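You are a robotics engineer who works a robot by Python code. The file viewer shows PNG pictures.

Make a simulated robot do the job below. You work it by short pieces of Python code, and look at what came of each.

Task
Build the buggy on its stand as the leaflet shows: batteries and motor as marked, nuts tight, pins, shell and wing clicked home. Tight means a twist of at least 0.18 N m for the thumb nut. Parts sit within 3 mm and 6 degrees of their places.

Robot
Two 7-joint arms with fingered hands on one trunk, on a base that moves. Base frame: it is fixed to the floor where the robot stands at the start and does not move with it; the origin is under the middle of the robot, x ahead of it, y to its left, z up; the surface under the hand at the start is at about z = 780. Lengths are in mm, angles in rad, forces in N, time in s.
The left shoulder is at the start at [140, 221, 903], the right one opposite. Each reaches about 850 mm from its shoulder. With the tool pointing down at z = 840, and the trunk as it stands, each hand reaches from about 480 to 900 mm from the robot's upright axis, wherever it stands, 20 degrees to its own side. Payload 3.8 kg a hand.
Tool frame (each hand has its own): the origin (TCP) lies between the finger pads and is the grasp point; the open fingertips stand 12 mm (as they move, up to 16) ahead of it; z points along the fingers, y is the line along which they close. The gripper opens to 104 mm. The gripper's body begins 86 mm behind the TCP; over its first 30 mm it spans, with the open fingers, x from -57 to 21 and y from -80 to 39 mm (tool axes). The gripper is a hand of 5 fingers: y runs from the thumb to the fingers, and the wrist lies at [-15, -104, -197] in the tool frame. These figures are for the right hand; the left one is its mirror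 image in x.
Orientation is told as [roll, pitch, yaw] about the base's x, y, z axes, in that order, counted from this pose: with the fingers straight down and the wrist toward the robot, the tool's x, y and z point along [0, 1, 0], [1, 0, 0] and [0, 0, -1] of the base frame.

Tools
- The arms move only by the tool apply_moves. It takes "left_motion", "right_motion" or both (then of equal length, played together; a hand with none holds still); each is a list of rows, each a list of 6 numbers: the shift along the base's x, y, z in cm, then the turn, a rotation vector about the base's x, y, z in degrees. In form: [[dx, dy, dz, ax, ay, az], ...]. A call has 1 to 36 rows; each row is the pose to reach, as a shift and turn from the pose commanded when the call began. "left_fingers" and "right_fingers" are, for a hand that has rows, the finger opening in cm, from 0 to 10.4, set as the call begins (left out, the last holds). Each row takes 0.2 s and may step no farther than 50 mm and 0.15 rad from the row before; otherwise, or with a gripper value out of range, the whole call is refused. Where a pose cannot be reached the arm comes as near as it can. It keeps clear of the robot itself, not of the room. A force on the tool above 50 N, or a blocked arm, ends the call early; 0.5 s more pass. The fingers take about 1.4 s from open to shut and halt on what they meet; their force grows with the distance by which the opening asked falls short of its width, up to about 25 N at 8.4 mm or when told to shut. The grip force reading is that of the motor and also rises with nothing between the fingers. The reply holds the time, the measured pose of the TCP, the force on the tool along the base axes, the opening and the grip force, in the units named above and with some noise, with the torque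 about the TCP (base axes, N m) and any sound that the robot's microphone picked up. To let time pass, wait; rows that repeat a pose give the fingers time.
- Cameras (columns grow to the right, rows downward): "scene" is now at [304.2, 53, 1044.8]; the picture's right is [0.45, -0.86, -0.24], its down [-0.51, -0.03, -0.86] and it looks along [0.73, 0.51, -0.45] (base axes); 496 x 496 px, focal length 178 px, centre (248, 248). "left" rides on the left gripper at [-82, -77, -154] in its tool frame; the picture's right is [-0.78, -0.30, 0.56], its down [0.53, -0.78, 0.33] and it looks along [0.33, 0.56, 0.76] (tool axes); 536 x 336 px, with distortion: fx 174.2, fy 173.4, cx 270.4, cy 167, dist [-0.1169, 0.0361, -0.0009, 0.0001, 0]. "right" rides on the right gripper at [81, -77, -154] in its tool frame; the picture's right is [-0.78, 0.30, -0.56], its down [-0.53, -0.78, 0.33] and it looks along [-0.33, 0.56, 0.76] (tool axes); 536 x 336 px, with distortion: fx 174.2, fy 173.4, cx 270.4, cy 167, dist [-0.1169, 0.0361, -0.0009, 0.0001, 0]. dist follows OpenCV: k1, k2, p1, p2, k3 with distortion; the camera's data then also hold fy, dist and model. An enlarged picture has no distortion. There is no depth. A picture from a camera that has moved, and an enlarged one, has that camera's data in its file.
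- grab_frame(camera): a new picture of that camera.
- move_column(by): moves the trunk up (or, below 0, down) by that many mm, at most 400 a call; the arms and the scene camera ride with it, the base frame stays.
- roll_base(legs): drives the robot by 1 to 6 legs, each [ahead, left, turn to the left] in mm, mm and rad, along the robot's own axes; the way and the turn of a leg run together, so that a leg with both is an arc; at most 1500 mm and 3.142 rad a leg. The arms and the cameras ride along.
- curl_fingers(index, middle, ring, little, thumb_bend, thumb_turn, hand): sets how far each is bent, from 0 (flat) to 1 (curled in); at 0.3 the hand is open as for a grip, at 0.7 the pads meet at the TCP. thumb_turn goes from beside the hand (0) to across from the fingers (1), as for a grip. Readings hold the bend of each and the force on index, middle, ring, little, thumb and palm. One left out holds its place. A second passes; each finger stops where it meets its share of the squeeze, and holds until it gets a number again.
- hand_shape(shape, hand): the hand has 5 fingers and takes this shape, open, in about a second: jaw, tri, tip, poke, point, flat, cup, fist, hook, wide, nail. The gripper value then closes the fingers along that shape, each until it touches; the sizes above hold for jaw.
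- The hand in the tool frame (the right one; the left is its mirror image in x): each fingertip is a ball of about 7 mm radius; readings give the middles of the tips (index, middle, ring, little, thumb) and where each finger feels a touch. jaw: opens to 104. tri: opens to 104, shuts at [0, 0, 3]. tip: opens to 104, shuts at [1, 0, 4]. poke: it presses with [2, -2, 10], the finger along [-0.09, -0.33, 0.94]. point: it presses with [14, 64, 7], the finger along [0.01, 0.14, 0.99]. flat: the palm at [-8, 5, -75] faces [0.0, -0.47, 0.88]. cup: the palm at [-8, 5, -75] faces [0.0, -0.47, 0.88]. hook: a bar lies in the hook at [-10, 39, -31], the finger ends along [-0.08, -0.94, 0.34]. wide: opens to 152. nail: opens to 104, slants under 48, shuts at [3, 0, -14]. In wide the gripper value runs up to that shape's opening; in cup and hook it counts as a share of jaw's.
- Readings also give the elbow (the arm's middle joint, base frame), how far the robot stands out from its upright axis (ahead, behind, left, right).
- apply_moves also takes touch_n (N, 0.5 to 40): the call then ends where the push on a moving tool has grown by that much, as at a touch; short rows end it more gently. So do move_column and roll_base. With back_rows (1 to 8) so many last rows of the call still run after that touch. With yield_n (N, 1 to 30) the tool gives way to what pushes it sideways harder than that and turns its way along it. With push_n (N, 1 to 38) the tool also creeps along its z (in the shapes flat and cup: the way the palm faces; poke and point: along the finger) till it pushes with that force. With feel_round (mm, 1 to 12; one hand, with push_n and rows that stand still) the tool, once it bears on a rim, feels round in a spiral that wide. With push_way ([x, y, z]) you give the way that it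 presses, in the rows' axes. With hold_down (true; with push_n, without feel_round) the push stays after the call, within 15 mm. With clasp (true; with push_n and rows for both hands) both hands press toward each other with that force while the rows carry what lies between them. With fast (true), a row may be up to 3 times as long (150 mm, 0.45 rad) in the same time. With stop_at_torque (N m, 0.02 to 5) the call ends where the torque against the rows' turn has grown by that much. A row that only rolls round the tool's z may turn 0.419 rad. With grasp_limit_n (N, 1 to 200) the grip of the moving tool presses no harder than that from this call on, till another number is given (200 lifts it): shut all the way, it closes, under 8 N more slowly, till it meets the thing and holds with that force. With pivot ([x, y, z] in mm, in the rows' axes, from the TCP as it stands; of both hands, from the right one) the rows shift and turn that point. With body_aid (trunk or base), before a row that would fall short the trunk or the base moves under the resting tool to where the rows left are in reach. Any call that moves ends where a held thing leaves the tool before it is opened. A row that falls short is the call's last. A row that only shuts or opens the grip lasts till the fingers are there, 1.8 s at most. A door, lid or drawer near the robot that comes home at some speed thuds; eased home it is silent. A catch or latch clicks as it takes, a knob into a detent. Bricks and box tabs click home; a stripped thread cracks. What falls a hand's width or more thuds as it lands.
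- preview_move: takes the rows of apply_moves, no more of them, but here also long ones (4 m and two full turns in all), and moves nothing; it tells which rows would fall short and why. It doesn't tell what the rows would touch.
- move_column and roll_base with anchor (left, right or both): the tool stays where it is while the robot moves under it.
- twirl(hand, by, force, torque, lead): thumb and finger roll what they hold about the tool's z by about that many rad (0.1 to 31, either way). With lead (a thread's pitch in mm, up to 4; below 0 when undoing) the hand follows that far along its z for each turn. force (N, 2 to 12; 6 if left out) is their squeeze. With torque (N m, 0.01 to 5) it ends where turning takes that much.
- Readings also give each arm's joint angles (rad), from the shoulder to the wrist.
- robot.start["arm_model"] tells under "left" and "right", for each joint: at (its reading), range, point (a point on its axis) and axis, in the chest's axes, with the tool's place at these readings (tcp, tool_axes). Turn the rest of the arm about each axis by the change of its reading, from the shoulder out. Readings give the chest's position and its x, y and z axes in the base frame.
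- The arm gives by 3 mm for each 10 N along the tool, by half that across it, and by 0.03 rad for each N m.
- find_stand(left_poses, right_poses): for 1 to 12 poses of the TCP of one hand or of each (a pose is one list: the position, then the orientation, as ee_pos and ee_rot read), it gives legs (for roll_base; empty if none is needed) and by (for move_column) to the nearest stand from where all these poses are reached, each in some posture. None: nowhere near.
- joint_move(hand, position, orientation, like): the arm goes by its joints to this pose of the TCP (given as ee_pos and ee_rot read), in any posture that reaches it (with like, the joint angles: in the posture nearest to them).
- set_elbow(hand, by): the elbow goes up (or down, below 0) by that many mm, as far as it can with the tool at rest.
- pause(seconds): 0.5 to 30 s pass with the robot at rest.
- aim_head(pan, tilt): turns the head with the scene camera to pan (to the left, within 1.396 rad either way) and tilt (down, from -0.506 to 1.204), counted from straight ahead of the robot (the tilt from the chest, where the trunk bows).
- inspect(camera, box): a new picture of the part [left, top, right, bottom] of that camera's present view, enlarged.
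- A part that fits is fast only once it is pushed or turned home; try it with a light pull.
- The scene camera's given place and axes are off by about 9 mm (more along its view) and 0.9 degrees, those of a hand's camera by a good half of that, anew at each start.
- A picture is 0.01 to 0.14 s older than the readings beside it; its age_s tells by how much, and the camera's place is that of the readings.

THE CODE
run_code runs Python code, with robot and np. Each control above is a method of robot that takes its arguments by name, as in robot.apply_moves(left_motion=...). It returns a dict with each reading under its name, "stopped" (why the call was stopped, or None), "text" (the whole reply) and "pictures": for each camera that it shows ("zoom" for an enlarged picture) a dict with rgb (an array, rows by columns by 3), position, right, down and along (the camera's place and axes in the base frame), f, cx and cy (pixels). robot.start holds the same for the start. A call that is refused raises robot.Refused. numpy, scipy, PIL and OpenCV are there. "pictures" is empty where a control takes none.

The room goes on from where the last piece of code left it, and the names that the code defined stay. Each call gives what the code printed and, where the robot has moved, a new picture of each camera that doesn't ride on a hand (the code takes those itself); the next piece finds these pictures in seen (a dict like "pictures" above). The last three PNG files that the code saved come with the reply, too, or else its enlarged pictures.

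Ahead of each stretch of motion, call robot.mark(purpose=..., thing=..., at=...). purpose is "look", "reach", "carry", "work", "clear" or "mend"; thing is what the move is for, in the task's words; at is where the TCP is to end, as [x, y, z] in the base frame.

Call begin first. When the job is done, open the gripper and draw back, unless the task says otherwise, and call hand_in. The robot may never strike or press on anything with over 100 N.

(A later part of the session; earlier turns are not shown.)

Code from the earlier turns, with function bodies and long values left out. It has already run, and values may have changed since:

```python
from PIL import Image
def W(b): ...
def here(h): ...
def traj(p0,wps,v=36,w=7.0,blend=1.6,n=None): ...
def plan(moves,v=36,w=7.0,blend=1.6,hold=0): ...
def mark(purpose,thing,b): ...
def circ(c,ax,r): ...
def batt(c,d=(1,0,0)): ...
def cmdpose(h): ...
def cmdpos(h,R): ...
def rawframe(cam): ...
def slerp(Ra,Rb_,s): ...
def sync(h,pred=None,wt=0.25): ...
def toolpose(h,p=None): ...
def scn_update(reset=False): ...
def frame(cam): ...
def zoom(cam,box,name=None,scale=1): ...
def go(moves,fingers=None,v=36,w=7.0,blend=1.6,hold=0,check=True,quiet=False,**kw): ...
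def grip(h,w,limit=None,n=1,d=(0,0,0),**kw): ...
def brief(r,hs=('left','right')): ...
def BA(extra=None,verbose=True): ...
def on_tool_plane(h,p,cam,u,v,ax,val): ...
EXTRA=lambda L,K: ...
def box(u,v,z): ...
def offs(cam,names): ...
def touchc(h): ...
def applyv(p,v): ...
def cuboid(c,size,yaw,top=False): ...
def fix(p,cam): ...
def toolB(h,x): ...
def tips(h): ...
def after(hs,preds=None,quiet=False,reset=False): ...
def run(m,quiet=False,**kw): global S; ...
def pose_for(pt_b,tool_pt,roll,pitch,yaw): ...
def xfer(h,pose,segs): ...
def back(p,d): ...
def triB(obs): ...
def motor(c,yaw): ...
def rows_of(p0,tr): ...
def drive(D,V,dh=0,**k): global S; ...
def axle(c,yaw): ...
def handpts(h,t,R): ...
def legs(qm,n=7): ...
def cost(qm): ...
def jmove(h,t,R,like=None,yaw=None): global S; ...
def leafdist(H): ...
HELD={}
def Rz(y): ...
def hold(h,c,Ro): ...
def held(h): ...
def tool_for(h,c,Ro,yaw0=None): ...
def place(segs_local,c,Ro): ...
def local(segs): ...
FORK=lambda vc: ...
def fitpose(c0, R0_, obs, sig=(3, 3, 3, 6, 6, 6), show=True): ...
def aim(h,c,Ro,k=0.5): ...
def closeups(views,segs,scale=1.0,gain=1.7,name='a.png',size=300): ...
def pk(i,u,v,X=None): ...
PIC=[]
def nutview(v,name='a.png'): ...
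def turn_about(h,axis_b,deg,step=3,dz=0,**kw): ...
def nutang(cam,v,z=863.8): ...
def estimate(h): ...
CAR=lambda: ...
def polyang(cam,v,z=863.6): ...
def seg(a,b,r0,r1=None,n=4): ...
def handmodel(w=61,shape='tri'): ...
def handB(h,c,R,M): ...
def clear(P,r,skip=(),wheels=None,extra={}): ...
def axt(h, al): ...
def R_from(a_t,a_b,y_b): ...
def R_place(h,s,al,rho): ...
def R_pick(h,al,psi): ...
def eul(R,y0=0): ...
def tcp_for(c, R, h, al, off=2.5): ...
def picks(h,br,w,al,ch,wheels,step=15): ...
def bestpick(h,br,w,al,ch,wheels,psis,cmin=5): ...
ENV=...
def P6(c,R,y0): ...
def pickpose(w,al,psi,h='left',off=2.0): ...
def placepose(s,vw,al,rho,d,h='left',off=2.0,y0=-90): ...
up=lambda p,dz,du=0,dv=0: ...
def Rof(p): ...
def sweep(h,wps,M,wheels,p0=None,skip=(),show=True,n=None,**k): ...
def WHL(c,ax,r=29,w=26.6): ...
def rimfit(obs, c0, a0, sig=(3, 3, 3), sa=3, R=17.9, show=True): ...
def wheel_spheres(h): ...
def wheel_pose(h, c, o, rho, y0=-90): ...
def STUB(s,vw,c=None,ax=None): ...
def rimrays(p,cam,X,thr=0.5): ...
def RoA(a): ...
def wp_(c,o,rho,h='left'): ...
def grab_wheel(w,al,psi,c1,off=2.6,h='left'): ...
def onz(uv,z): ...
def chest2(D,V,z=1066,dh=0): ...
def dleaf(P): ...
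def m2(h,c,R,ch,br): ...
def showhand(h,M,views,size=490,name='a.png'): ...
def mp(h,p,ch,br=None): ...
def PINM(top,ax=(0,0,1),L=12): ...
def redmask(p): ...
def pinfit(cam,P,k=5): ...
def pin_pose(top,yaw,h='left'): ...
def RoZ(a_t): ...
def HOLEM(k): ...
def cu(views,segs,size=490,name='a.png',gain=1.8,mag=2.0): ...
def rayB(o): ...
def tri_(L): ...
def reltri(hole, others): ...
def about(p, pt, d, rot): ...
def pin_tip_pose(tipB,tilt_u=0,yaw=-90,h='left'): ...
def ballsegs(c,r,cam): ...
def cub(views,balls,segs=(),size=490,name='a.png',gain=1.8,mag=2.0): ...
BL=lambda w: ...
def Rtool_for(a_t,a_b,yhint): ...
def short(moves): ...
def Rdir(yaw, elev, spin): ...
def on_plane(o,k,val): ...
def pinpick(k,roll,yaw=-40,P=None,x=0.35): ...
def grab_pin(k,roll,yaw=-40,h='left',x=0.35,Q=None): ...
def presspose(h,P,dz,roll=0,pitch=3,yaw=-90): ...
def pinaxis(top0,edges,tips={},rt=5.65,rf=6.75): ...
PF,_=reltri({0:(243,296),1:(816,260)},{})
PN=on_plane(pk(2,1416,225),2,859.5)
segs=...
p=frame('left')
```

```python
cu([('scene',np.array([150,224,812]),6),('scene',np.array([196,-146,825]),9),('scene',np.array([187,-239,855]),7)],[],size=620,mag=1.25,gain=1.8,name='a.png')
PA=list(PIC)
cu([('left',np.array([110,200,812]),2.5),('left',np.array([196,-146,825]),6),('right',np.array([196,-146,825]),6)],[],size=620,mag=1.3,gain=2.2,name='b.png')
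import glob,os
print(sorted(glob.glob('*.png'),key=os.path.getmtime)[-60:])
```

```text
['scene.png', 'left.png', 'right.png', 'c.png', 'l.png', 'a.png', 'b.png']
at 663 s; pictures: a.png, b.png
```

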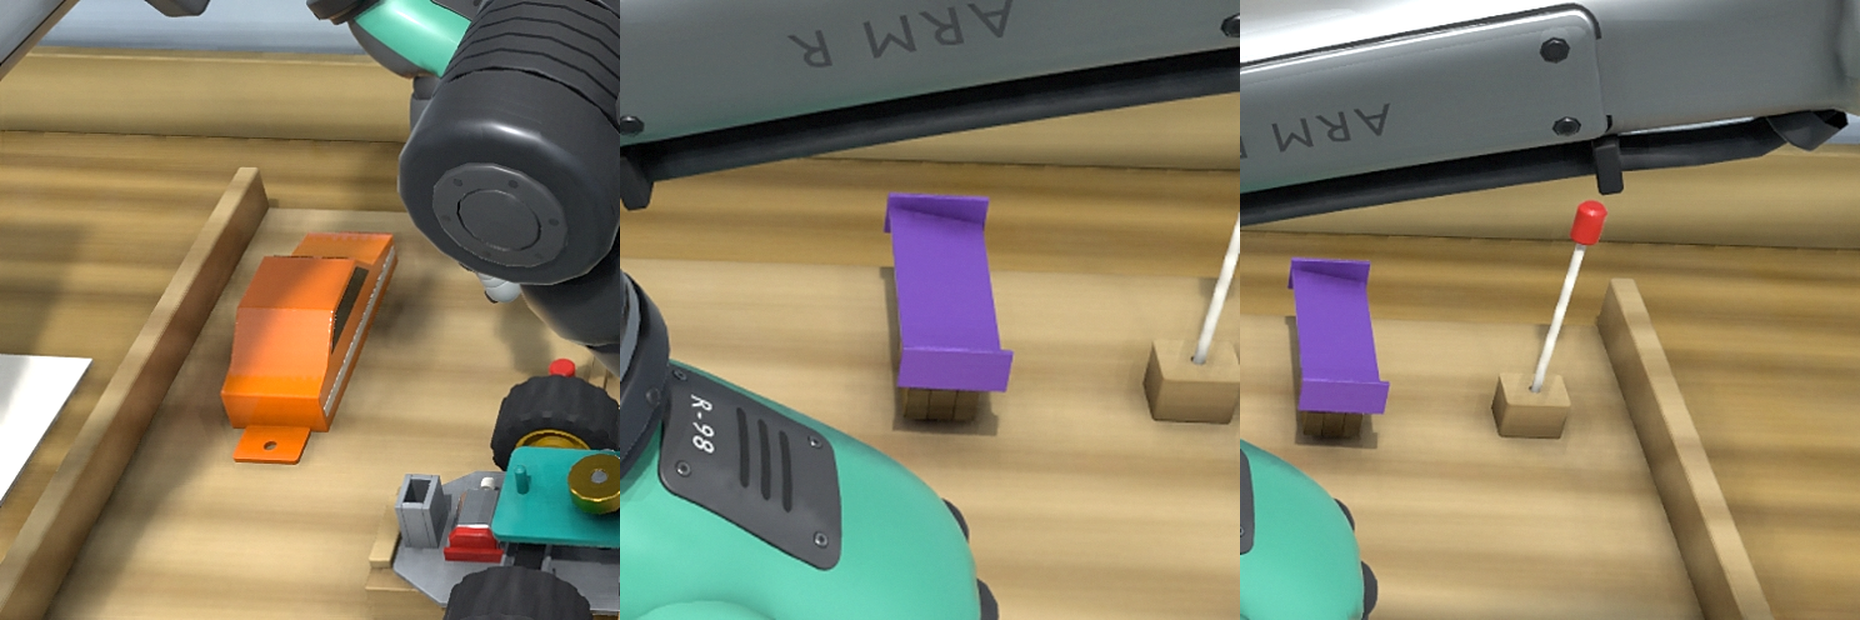

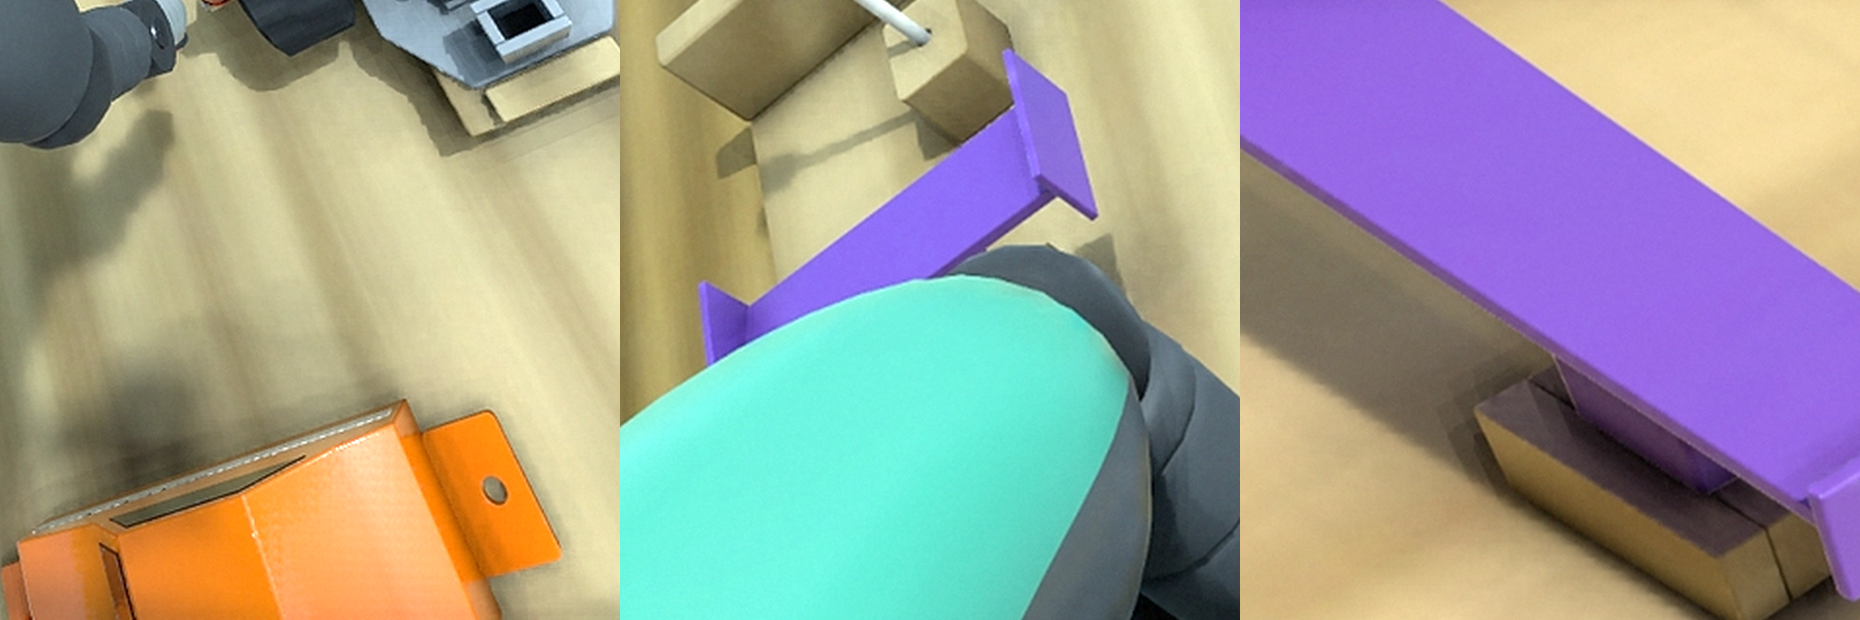

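```python
PB=list(PIC)
def rr(P,i,u,v):
    sv=list(PIC);PIC[:]=P;r=rayB(pk(i,u,v));PIC[:]=sv;return r
def pl(r,z,ax=2): o,d=r;return o+d*(z-o[ax])/d[ax]
for n,a,b in [('hole',(270,446),(495,489)),('tabR',(299,463),(492,408)),('tabL',(232,460),(564,560)),('roofRR',(333,311),(243,497)),('roofFR',(354,260),(118,535)),('rearTopR',(320,398),(400,420)),('rearBotR',(326,430),(405,400)),('hoodFR',(393,235),(20,540))]:
    X_,r=tri_([rr(PA,0,*a),rr(PB,0,*b)]);print(n,X_.round(1),r)
for n,a,z in [('rearBotL',(230,424),793),('rearBotR',(326,430),793),('rearTopL',(222,391),817),('roofRL',(238,308),838.5),('roofFL',(263,256),838.5),('hoodFL',(306,234),812)]: print(n,pl(rr(PA,0,*a),z).round(1))
```

```text
hole [ 69.8 223.8 795.9] [0.15, 0.15]
tabR [ 61.  207.5 794.2] [0.29, 0.29]
tabL [ 61.9 240.9 793.4] [0.22, 0.22]
roofRR [122.9 200.4 837.7] [0.2, 0.2]
roofFR [161.8 200.3 839.1] [0.35, 0.35]
rearTopR [ 80.6 198.5 819.1] [0.82, 0.82]
rearBotR [ 83.1 200.2 794.7] [0.32, 0.32]
hoodFR [215.3 199.2 813.7] [0.27, 0.27]
rearBotL [ 85.9 250.4 793. ]
rearBotR [ 84.5 201.4 793. ]
rearTopL [ 85.  247.9 817. ]
roofRL [121.8 247.7 838.5]
roofFL [163.  249.2 838.5]
hoodFL [215.9 249.1 812. ]
at 663 s; pictures: none, as the robot has not moved
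```

```python
p=robot.inspect(camera='scene',box=[60,245,140,305])['pictures']['zoom'];Image.fromarray(p['rgb']).resize((p['rgb'].shape[1]*2,p['rgb'].shape[0]*2),Image.LANCZOS).save('a.png')
p=frame('right');Image.fromarray(np.clip(p['rgb']*1.6,0,255).astype('uint8')).resize((1072,672),Image.LANCZOS).save('b.png')
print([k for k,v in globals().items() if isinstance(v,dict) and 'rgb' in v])
```

```text
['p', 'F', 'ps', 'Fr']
at 663 s; pictures: a.png, b.png
```

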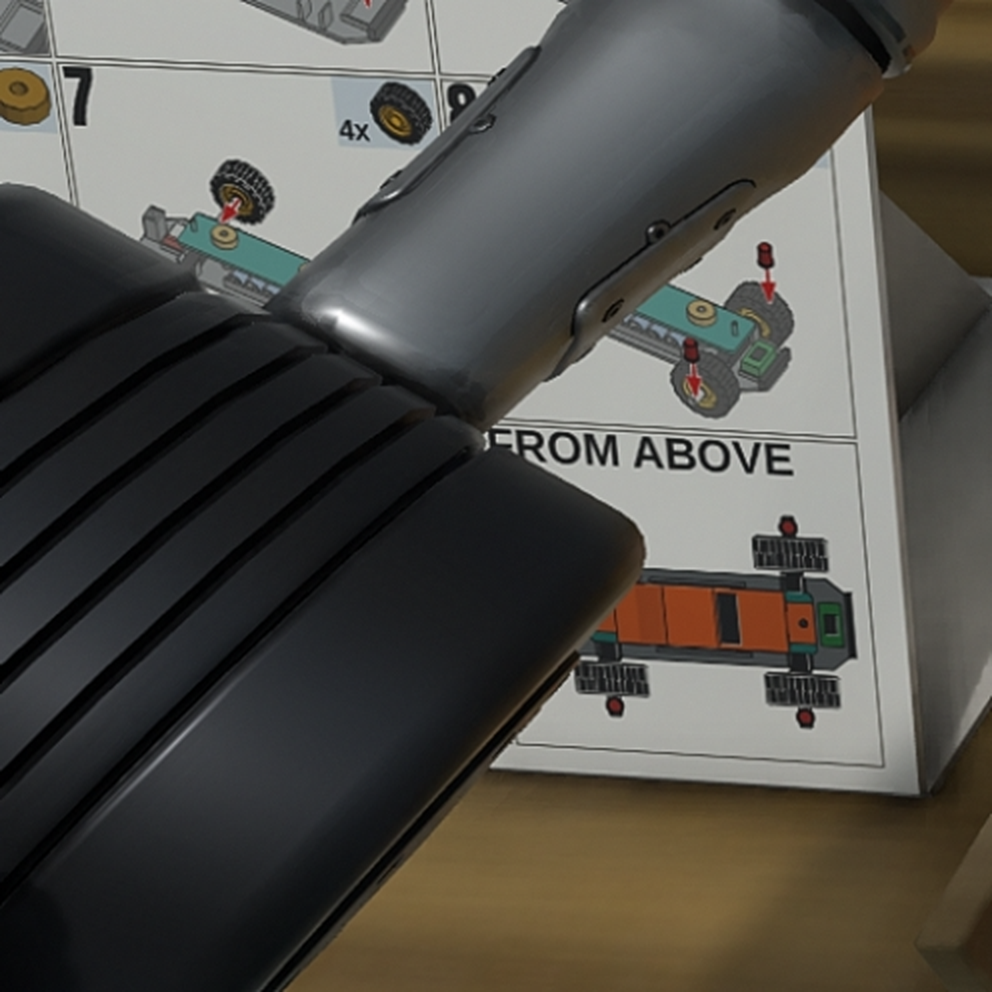

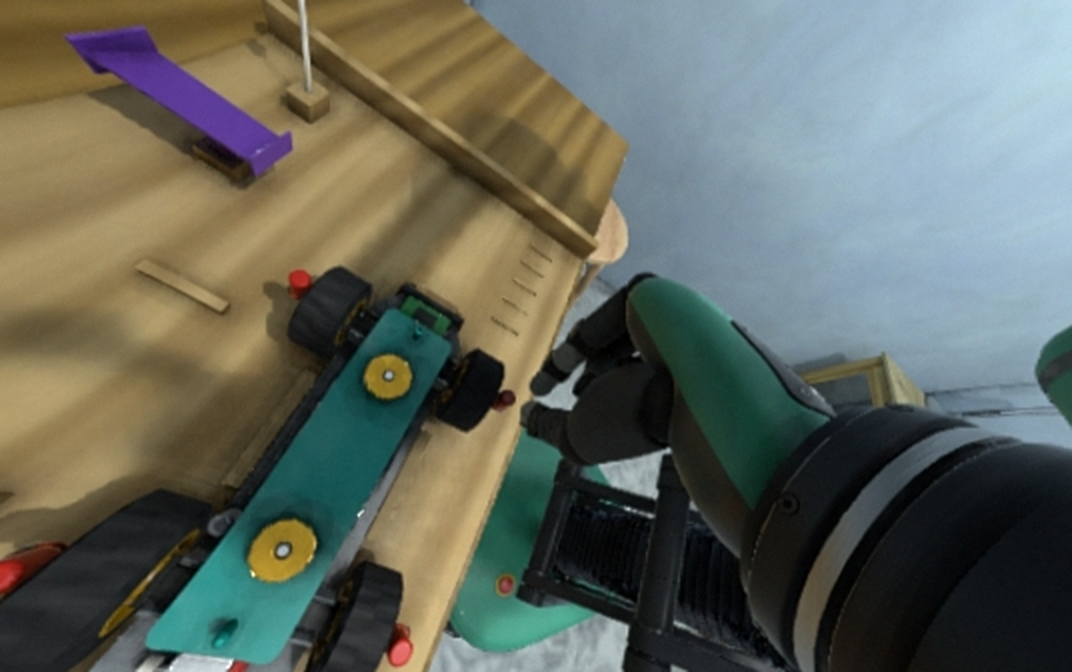

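```python
cu([('left',np.array([-1,80,861]),8),('right',np.array([-1,80,861]),8),('scene',np.array([-1,80,861]),18),('left',np.array([-3,-80,861]),10),('right',np.array([-3,-80,861]),8)],[],size=380,mag=1.5,gain=2.6,name='a.png');PA=list(PIC)
cu([('left',np.array([28.5,50,843]),7),('right',np.array([28.5,50,843]),7),('left',np.array([-2,124,848]),6),('scene',np.array([-2,124,848]),16)],[],size=470,mag=1.5,gain=2.6,name='b.png');PB=list(PIC)
```

```text
at 663 s; pictures: a.png, b.png
```

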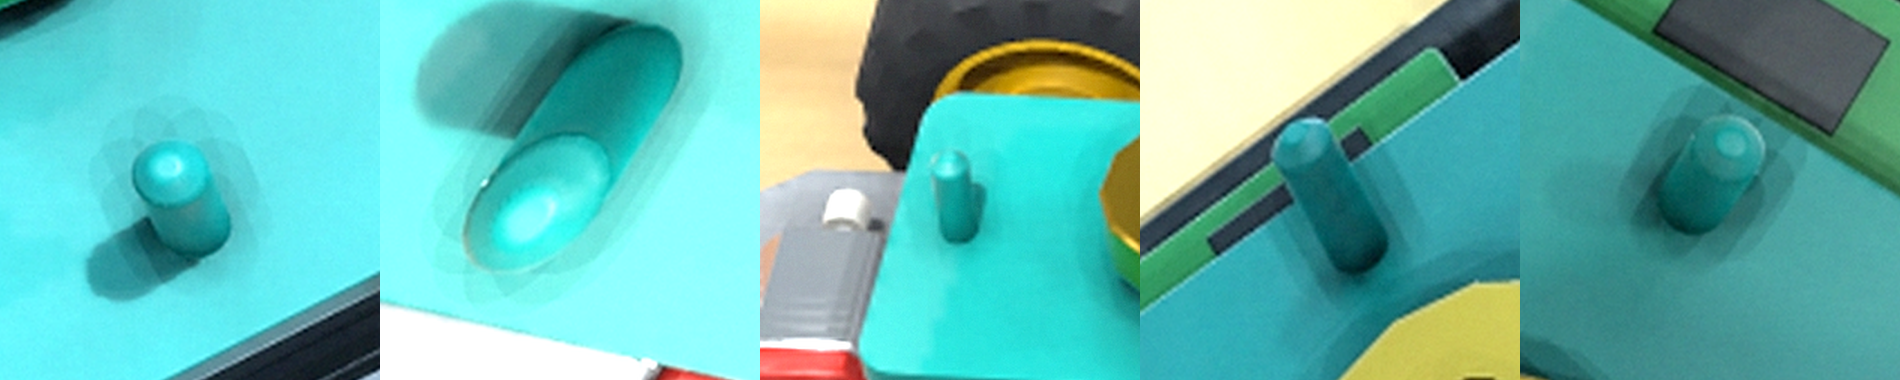

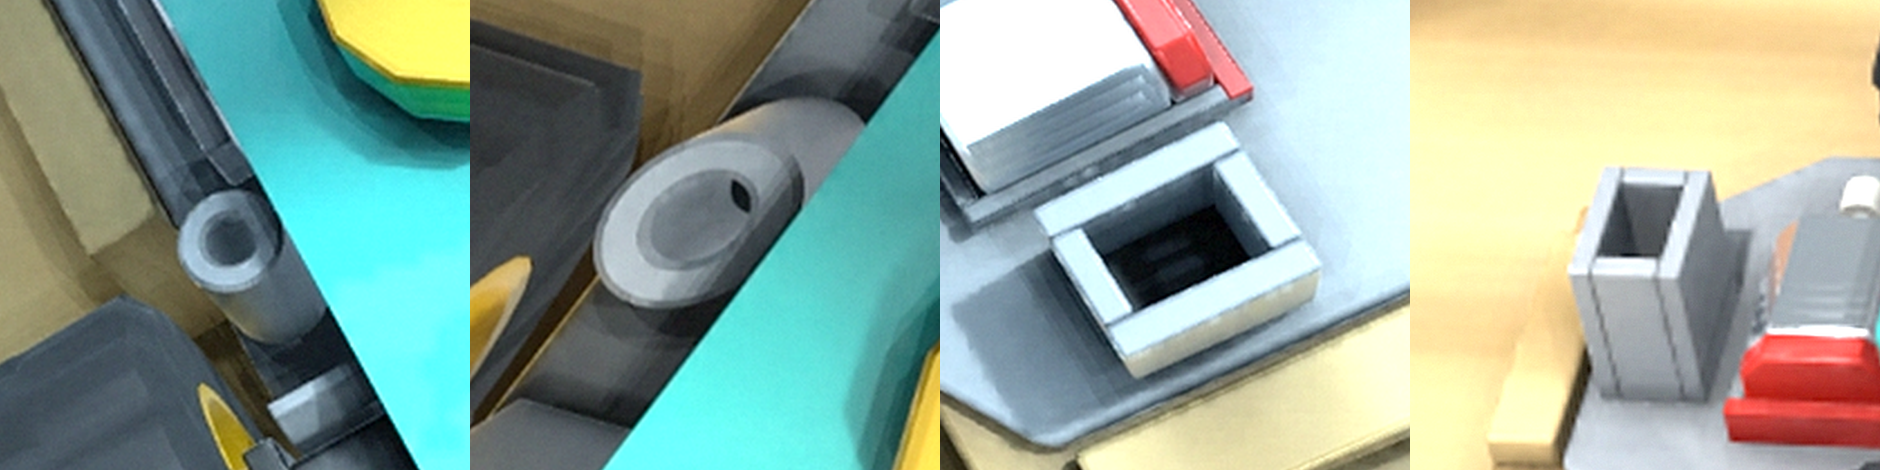

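```python
def T3(n,L): X_,r=tri_([rr(*a) for a in L]);print(n,X_.round(1),r);return X_
PEGL=T3('pegL top',[(PA,0,168,168),(PA,1,532,217),(PA,2,950,156)])
T3('pegL base',[(PA,0,194,222),(PA,1,632,80),(PA,2,960,228)])
PEGR=T3('pegR top',[(PA,3,1297,133),(PA,4,1734,144)])
T3('pegR base',[(PA,3,1358,246),(PA,4,1692,200)])
SOCK=T3('socket',[(PB,0,227,238),(PB,1,692,217)])
for n,a,b in [('farR',(1087,225),(1685,184)),('nearR',(1240,148),(1657,257)),('nearL',(1272,250),(1598,257)),('farL',(1134,310),(1622,184))]: pass
c=[T3(n,[(PB,2,*a),(PB,3,*b)]) for n,a,b in [('farR',(1087,224),(1680,184)),('nearR',(1215,160),(1658,257)),('nearL',(1272,249),(1598,257)),('farL',(1135,309),(1621,183))]]
TOW=np.mean(c,0);print(TOW.round(1))
# sizes
for a in [(179,240),(276,238),(198,238),(257,238)]: print(pl(rr(PB,0,*a),SOCK[2]).round(1))
```

```text
pegL top [ -0.2  79.5 866.4] [0.24, 0.3, 0.24]
pegL base [ -0.4  79.3 852.7] [0.12, 0.58, 0.49]
pegR top [ -2.8 -81.9 866.1] [0.22, 0.22]
pegR base [ -2.6 -81.8 852.8] [0.27, 0.27]
socket [ 29.6  49.5 842.3] [0.28, 0.28]
farR [  4.1 120.3 851.5] [0.03, 0.03]
nearR [ -8.4 120.1 851.5] [0.05, 0.05]
nearL [ -8.1 128.5 850.5] [0.16, 0.16]
farL [  4.5 128.5 850.7] [0.0, 0.0]
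[ -2.  124.3 851. ]
[ 33.3  47.3 842.3]
[ 25.4  52.  842.3]
[ 31.7  48.1 842.3]
[ 26.9  51.  842.3]
at 663 s; pictures: none, as the robot has not moved
```

```python
cu([('scene',np.array([196,-146,825]),11),('right',np.array([196,-146,830]),3.2),('left',np.array([180,-146,830]),7)],[],size=620,mag=1.3,gain=2.0,name='a.png');PA=list(PIC)
cu([('scene',np.array([187,-239,855]),9),('left',np.array([187,-239,855]),5),('right',np.array([187,-239,845]),4)],[],size=620,mag=1.3,gain=2.0,name='b.png');PB=list(PIC)
```

```text
at 663 s; pictures: a.png, b.png
```

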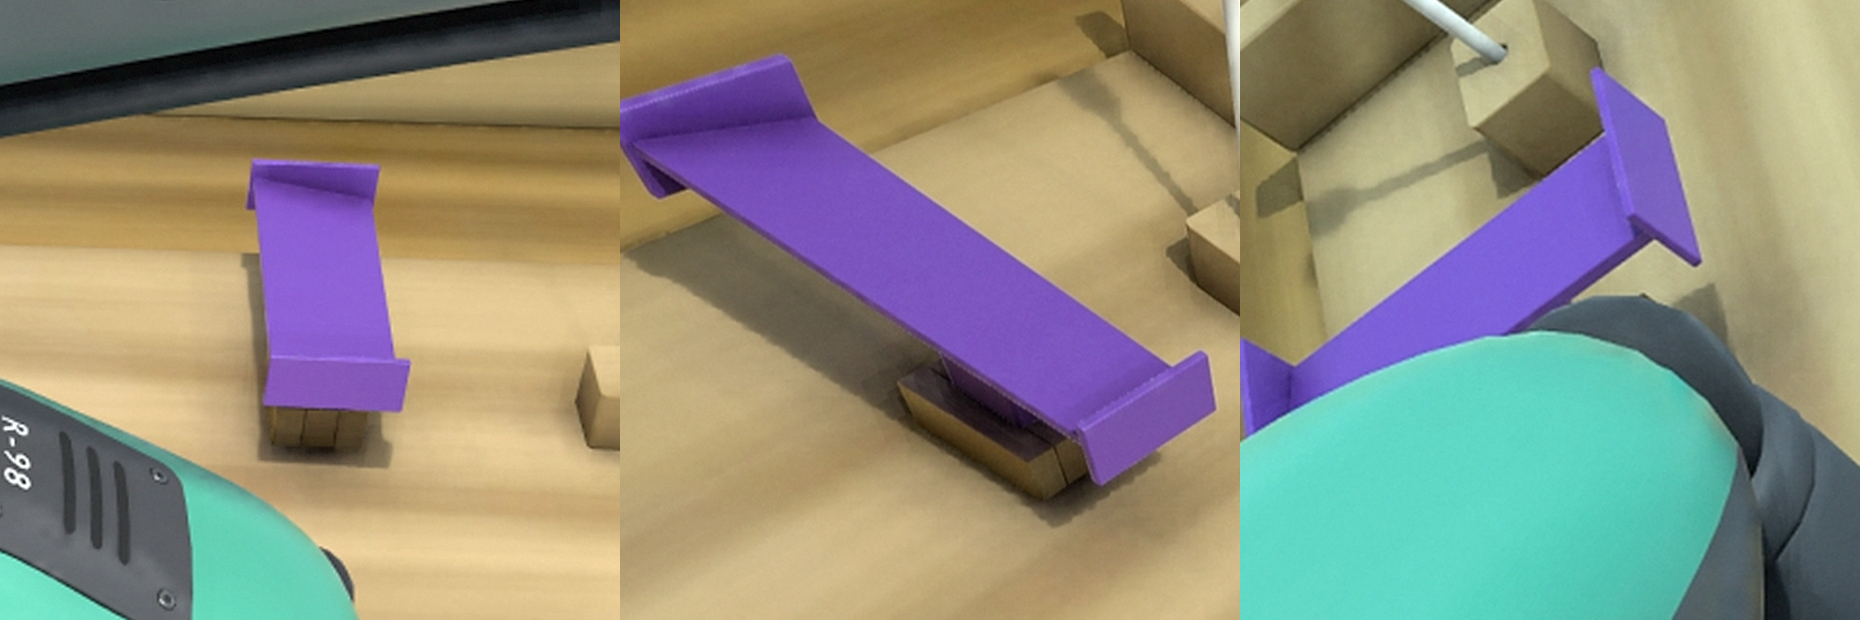

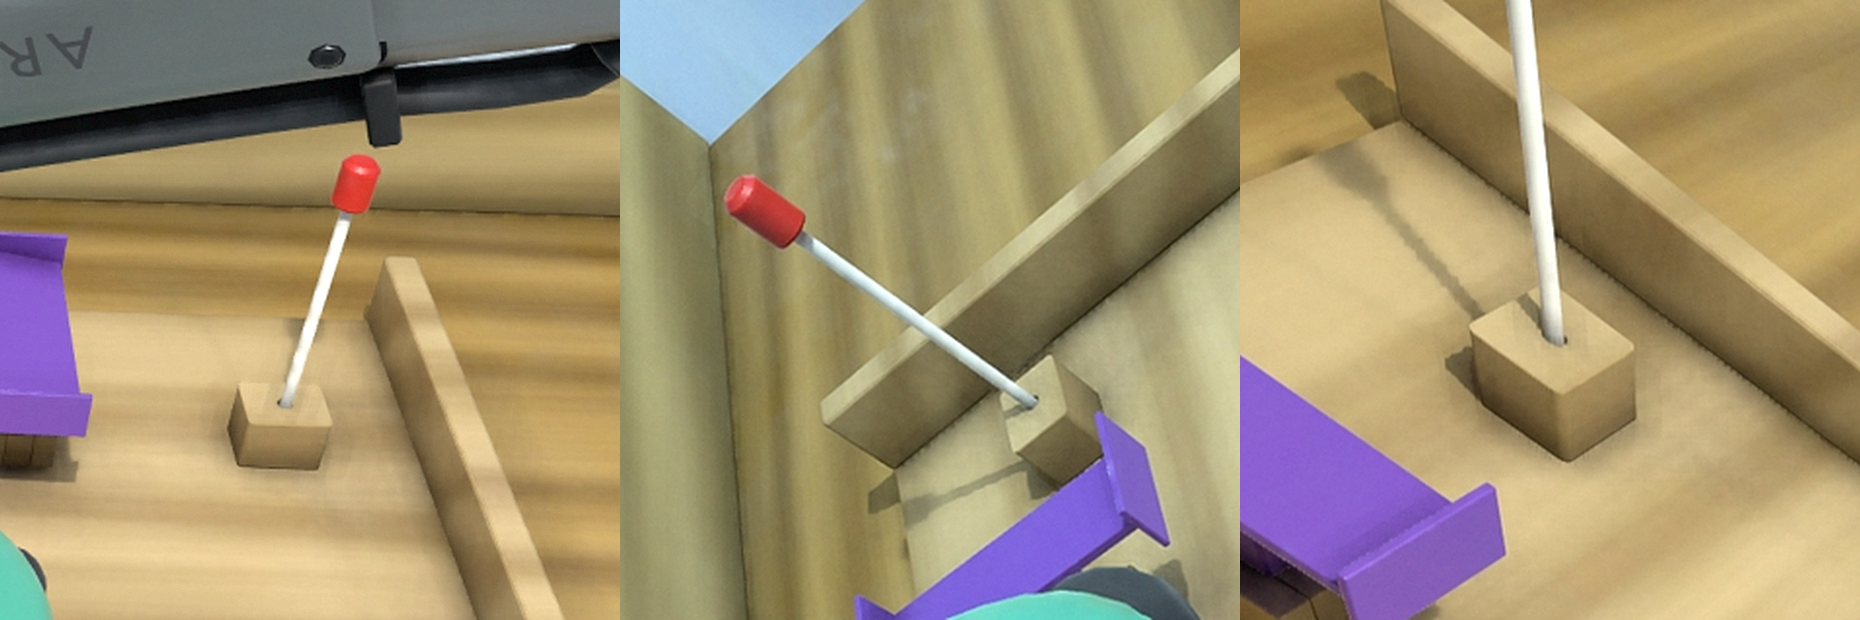

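```python
w1=T3('near top R',[(PA,0,410,362),(PA,1,1207,356),(PA,2,1604,72)])
w2=T3('near top L',[(PA,0,270,358),(PA,1,1083,431),(PA,2,1636,211)])
w3=T3('near bot L',[(PA,0,264,405),(PA,1,1102,484),(PA,2,1700,262)])
w4=T3('near bot R',[(PA,0,402,411),(PA,1,1216,410),(PA,2,1665,119)])
w5=T3('far top R',[(PA,0,380,165),(PA,1,783,54)])
w6=T3('far blade L',[(PA,0,255,179),(PA,1,638,145)])
w7=T3('far blade R',[(PA,0,375,199),(PA,1,816,120)])
w8=T3('far bot L',[(PA,0,248,210),(PA,1,658,197)])
T3('block nearL bottom',[(PA,0,272,446),(PA,1,1047,500)])
for n,uv in [('blk top nearL',(1017,466)),('blk top farL',(896,382)),('post nearL',(1015,425)),('post farL',(950,383))]:
    print(n,[pl(rr(PA,1,*uv),z).round(1) for z in (806,810,812)])
ANTT=T3('ant top',[(PB,0,360,162),(PB,1,739,192)]);ANTK=T3('knob bottom',[(PB,0,347,205),(PB,1,792,229)]);ANTB=T3('ant base',[(PB,0,285,404),(PB,1,1031,402),(PB,2,1555,340)])
```

```text
near top R [ 145.3 -164.   849.5] [0.28, 0.76, 0.79]
near top L [ 145.5 -128.2  850.2] [0.75, 0.77, 0.1]
near bot L [ 146.  -128.7  833.5] [0.85, 0.75, 0.23]
near bot R [ 145.2 -164.3  833.5] [0.38, 0.49, 0.13]
far top R [ 232.4 -166.1  850.6] [0.57, 0.57]
far blade L [ 229.6 -131.1  846.2] [0.56, 0.56]
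far blade R [ 231.5 -166.   838.6] [0.02, 0.02]
far bot L [ 232.8 -130.9  833.1] [0.78, 0.78]
block nearL bottom [ 174.  -137.7  794.4] [1.03, 1.03]
blk top nearL [array([ 177.2, -136.4,  806. ]), array([ 174.5, -134.3,  810. ]), array([ 173.1, -133.3,  812. ])]
blk top farL [array([ 205.6, -138.6,  806. ]), array([ 202.5, -136.5,  810. ]), array([ 200.9, -135.4,  812. ])]
post nearL [array([ 184.9, -146. ,  806. ]), array([ 182.1, -143.8,  810. ]), array([ 180.7, -142.6,  812. ])]
post farL [array([ 199.9, -146.3,  806. ]), array([ 196.8, -144. ,  810. ]), array([ 195.3, -142.9,  812. ])]
ant top [ 194.2 -244.4  908.7] [0.19, 0.19]
knob bottom [ 193.  -243.5  893.7] [0.65, 0.65]
ant base [ 189.4 -240.   813.5] [0.76, 0.66, 0.1]
at 663 s; pictures: none, as the robot has not moved
```

```python
ENV['wing']=[144,235,-167,-127,792,851];ENV['ant']=[185,201,-251,-236,792,911]
for k in ('pins',): ENV.pop(k,None)
ENV['pinNL']=[-84,-70,68,82,826,855];ENV['pinNR']=[-83,-69,-82,-68,826,855];ENV['pinFL']=[66,80,69,83,826,855];ENV['pinFR']=[66,80,-82,-68,826,855]
SHP=np.array([146,224.3,827.5,0,0,90.]);WGP=np.array([189.7,-147.3,845.8,0,0,-1.5])
wl=[np.array([80,110,915,0,0,-80.]),np.array([100,150,915,0,0,-10.]),np.array([135,215,895,0,0,70.]),up(SHP,32)]
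wr=[np.array([-20,-120,920,0,0,-70.]),np.array([120,-146,915,0,0,-20.]),up(WGP,55,-10),up(WGP,30)]
sweep('left',wl,handmodel(70,'tri'),[],blend=10);sweep('right',wr,handmodel(104,'tri'),[],blend=10)
sweep('left',[SHP],handmodel(66,'tri'),[],p0=up(SHP,32),skip=('sh1','sh2','sh3','sh4'))
m=plan({'left':wl,'right':wr},v=36,w=7.5,blend=2);print(len(m['left_motion']),robot.preview_move(**m)['text'][:400])
n=len(m['left_motion']);tl=traj(here('left'),wl,36,7.5,2,n);tr=traj(here('right'),wr,36,7.5,2,n);Mh=handmodel(80,'tri')
def gap(a,b):
    A,ra=handB('left',a[:3],Rof(a),Mh);Bq,rb=handB('right',b[:3],Rof(b),Mh);return (np.linalg.norm(A[:,None]-Bq[None],axis=2)-ra[:,None]-rb[None]).min()
print([round(gap(a,b)) for a,b in zip(tl,tr)])
```

```text
least clearance (15.2, 'sh3', 0, [146.0, 224.0, 860.0, 0.0, 0.0, 90.0])
least clearance (16.8, 'wing', 18, [190.0, -147.0, 876.0, 0.0, 0.0, -2.0])
least clearance (11.2, 'wallL', 1, [146.0, 224.0, 828.0, 0.0, 0.0, 90.0])
27 every row is in reach
left fingertips at the last pose, as now bent (base frame): [[647.0, 538.0, 854.0], [640.0, 523.0, 905.0], [624.0, 517.0, 913.0], [613.0, 514.0, 919.0], [650.0, 519.0, 855.0]]
right fingertips at the last pose, as now bent (base frame): [[768.0, 174.0, 870.0], [757.0, 162.0, 921.0], [757.0, 146.0, 930.0], [757.0, 134.0, 936.0], [751.0, 170.0, 871.0]]
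[86, 89, 94, 95, 92, 90, 87, 84, 80, 76, 66, 56, 48, 42, 39, 40, 44, 53, 66, 80, 95, 96, 99, 100, 100, 101, 102]
at 663 s; pictures: scene
```

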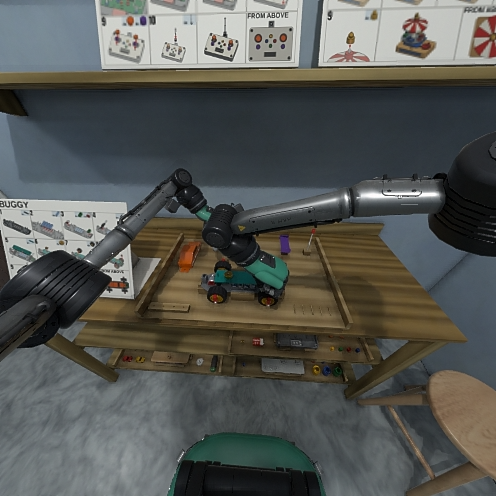

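```python
wr2=wr+[wr[-1]]*13
m=plan({'left':wl,'right':wr2},v=36,w=7.5,blend=2);n=len(m['left_motion'])
print(n,[round(gap(a,b)) for a,b in zip(traj(here('left'),wl,36,7.5,2,n),traj(here('right'),wr2,36,7.5,2,n))])
mark('reach','shell',SHP[:3])
S=robot.hand_shape(shape='tri',hand='left');after(['left'],quiet=True)
S=robot.hand_shape(shape='tri',hand='right');after(['right'],quiet=True)
go({'left':wl,'right':wr2},fingers={'left':68},v=36,w=7.5,blend=2)
SHM=lambda c,R:[W(np.array(c)+np.array(P)@R.T) for P in ([[-27,-24.7,45],[12.5,-24.7,45],[12.5,24.7,45],[-27,24.7,45],[-27,-24.7,45]],[[-67,-24.7,0],[67,-24.7,0],[67,24.7,0],[-67,24.7,0],[-67,-24.7,0]])]+[circ(np.array(c)+R@[s*80,0,2.5],R[:,2],2.8) for s in(-1,1)]
SHC=np.array([149.8,224.3,793.3])
cu([('left',SHC+[0,0,20],2),('scene',SHC+[0,0,20],7)],SHM(SHC,np.eye(3)),size=700,mag=1.6,gain=1.8)
```

```text
27 [85, 88, 94, 100, 104, 107, 112, 110, 105, 102, 99, 98, 99, 100, 97, 90, 84, 82, 85, 91, 102, 116, 110, 105, 101, 101, 102]
t 672.4 stopped=None
 left B[146.2, 225.0, 859.5] F[-0.3, 0.8, 0.7] T[0.02, 0.01, 0.01] w67.4 g0.0 ff[0.0, 0.0, 0.0, 0.0, 0.1] q[1.4, 0.1, -0.7, 0.5, 0.1, -1.8, 1.7]
 right B[190.4, -144.7, 875.8] F[0.0, -0.5, -0.6] T[0.01, -0.01, 0.0] w100.9 g0.1 ff[0.1, 0.1, 0.1, 0.0, 0.0] q[1.8, 0.3, -2.0, 1.0, -1.8, 0.8, -2.2]
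  cmd left [146.0, 224.6, 859.5, -0.0, 0.0, 89.9] est-cmd [0.2, -0.1, 0.2] tips [-9.0, 40.8, 4.4] [-0.3, -41.6, 3.2]
  cmd right [189.7, -147.0, 875.9, -0.0, -0.0, -1.5] est-cmd [0.1, 0.8, 0.0] tips [8.5, 57.0, 3.5] [-0.1, -59.4, 3.0]
at 672 s; pictures: scene, a.png
```

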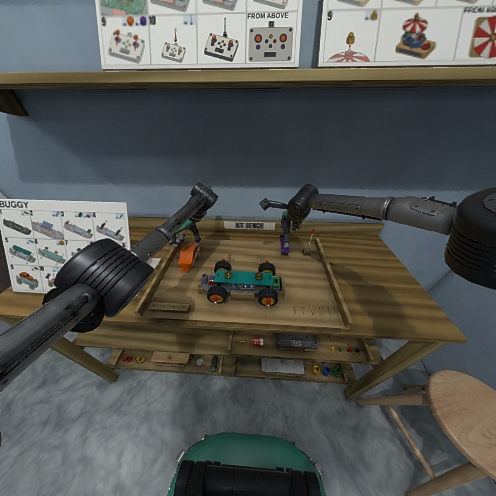

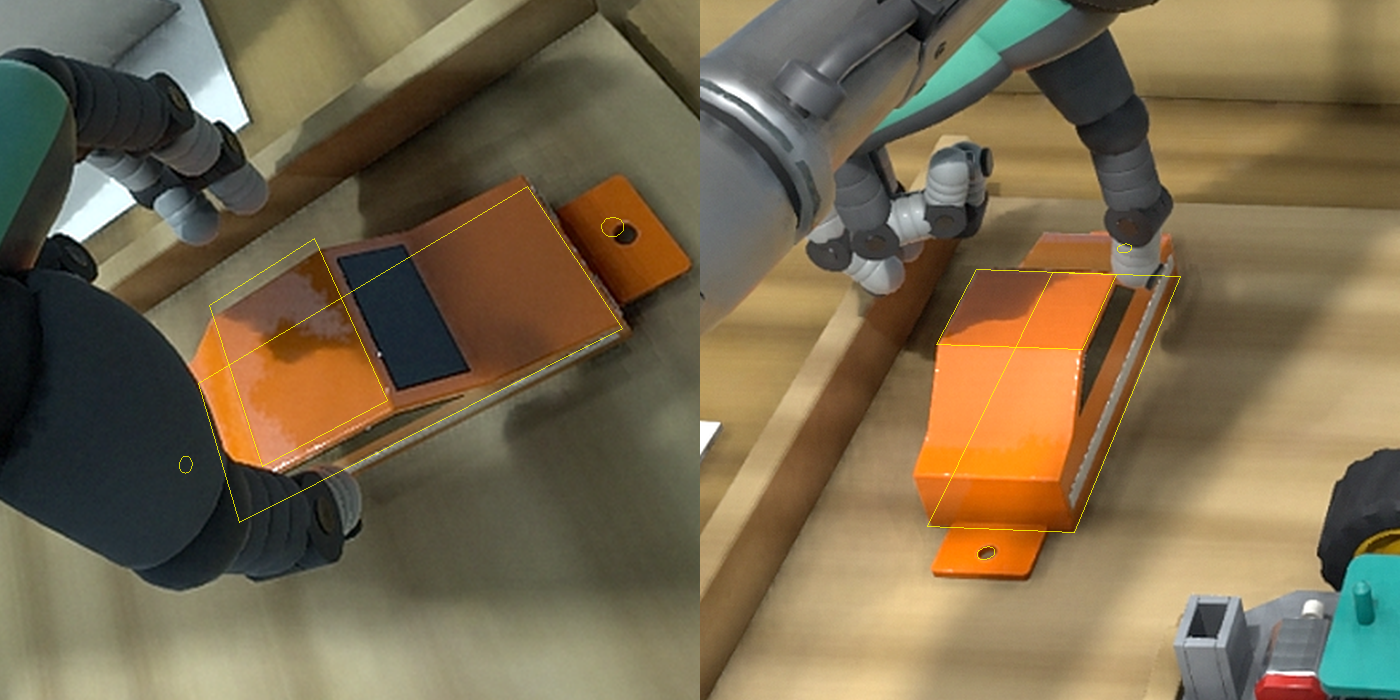

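```python
print(on_plane(pk(0,625,233),2,795.8).round(1),on_plane(pk(1,987,552),2,795.8).round(1))
T=SHP+[0,-0.8,0,0,0,-0.5]
go({'left':[T]},v=12,touch_n=4)
assert not S['stopped']
grip('left',0,limit=16,n=3)
print(S['left_fingertips'])
cu([('left',SHC+[10,0,20],2),('scene',SHC+[0,0,20],7)],SHM(SHC,np.eye(3)),size=700,mag=1.6,gain=1.8)
```

```text
[231.5 221.1 795.8] [ 70.2 224.  795.8]
t 674.2 stopped=None
 left B[146.4, 224.7, 827.3] F[0.1, 0.1, -0.1] T[-0.01, 0.01, 0.0] w67.4 g0.1 ff[0.1, 0.0, 0.0, 0.0, 0.0] q[1.4, 0.0, -0.7, 0.4, 0.0, -1.7, 1.8]
  cmd left [146.0, 223.6, 827.4, 0.0, 0.0, 89.6] est-cmd [0.7, 0.1, 0.0] tips [-9.0, 40.8, 4.4] [-0.3, -41.6, 3.2]
t 676.3 stopped=None
 left B[146.7, 224.6, 827.7] F[0.9, 0.3, -0.6] T[-0.02, -0.01, 0.02] w40.8 g16.4 ff[7.9, 7.4, 0.0, 0.1, 15.3] q[1.4, 0.0, -0.7, 0.4, 0.0, -1.7, 1.8]
 left_mean force: [-0.03, 0.14, 0.08] | left_touch: [[-9.4, 23.2, 3.9], [9.1, 22.8, 4.0], -, -, [0.0, -24.4, 2.7]] | right_mean force: [0.04, -0.06, -0.13]
  cmd left [146.2, 223.7, 827.5, -0.0, 0.1, 89.6] est-cmd [0.7, -0.0, 0.2] tips [-9.2, 27.6, 4.0] [0.5, -29.3, 3.1]
[[-9.2, 27.6, 4.0], [9.5, 27.7, 4.5], [24.0, -6.8, -62.8], [36.0, -6.1, -67.9], [0.5, -29.3, 3.1]]
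at 676 s; pictures: scene, a.png
```

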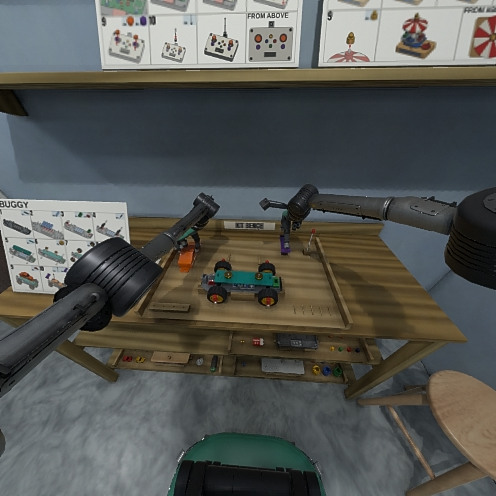

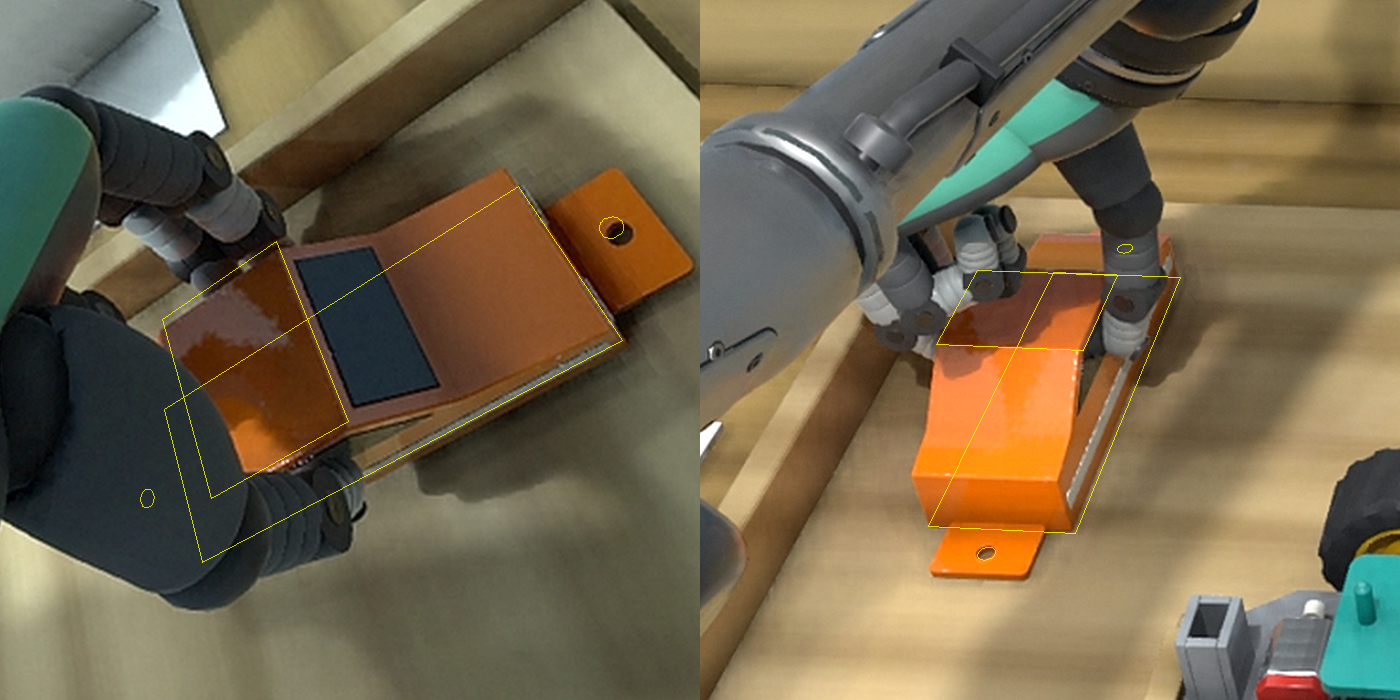

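```python
hold('left',np.array([150.3,223.4,793.3]),Rz(-0.7));print(HELD['left'][0].round(1))
c,Ro=HELD['left'];Rs=Rz(-90.85);Rt=Rs@Ro.T;PEGC=np.array([-1.5,-0.9,853.2])
TS=P6(PEGC+[0,0,21]-Rt@c,Rt,0);print(TS.round(1))
p0=here('left')
wl=[up(p0,45,-3,-5),np.array([110,165,925,0,0,65.]),np.array([30,45,928,0,0,12.]),up(TS,12),TS]
sweep('left',wl,handmodel(46,'tri'),[],blend=10,skip=('sh1','sh2','sh3','sh4','shtab'))
SM=np.array([[x,y,1.5,1.5] for x in np.linspace(-88,88,12) for y in(-24,0,24)]);SMt=np.c_[c+SM[:,:3]@Ro.T,SM[:,3]]
best=[]
for p in traj(p0,wl,10,3,5)[6:]:
    P_=p[:3]+SMt[:,:3]@Rof(p).T;best.append(clear(P_,SMt[:,3],wheels=[],skip=('sh1','sh2','sh3','sh4','shtab'))+(p.round(0).tolist(),))
print(min(best,key=lambda x:x[0]));print(short({'left':wl}))
```

```text
[-3.3 -0.2 34.4]
[ -1.2   2.5 908.6  -0.    0.1  -0.5]
least clearance (19.6, 'wallL', 10, [146.0, 224.0, 828.0, -0.0, 0.0, 90.0])
(6.2, 'pegs', 4, [-1.0, 2.0, 909.0, -0.0, 0.0, -0.0])
ok
at 676 s; pictures: scene
```

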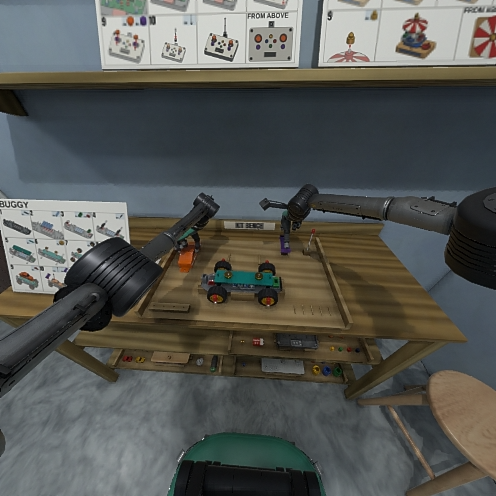

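```python
cu([('scene',np.array([-1,76,862]),14),('scene',np.array([-3,-76,862]),14)],[circ(PEGL,[0,0,1],1),circ(PEGR,[0,0,1],1)],size=600,mag=1.4,gain=2.0,name='b.png');PB=list(PIC)
mark('carry','shell',TS[:3])
go({'left':wl},v=30,w=7,blend=2)
c,R=held('left');print(c.round(1))
segs=[circ(c+R@[s*80,0,2.5],R[:,2],2.8) for s in(-1,1)]+[circ(PEGL,[0,0,1],1),circ(PEGR,[0,0,1],1)]
cu([('scene',np.array([-1,76,862]),14),('scene',np.array([-3,-76,862]),14),('left',np.array([-3,-80,868]),5)],segs,size=600,mag=1.4,gain=2.0)
```

```text
t 680.4 stopped=None
 left B[-0.7, 2.4, 908.0] F[0.6, -0.9, -0.3] T[0.01, 0.01, -0.02] w40.8 g16.1 ff[7.7, 7.4, 0.1, 0.0, 15.1] q[1.0, 0.4, -0.9, 1.9, 0.4, -1.7, 1.0]
 left_touch: [[-9.5, 23.6, 4.3], [9.1, 22.9, 3.3], -, -, [0.1, -23.7, 2.7]]
  cmd left [-1.4, 2.4, 908.6, -0.0, 0.1, -0.5] est-cmd [0.2, -0.0, -0.4] tips [-8.9, 27.4, 3.7] [0.5, -29.3, 3.1]
[ -1.4  -0.9 873.8]
at 680 s; pictures: scene, b.png, a.png
```

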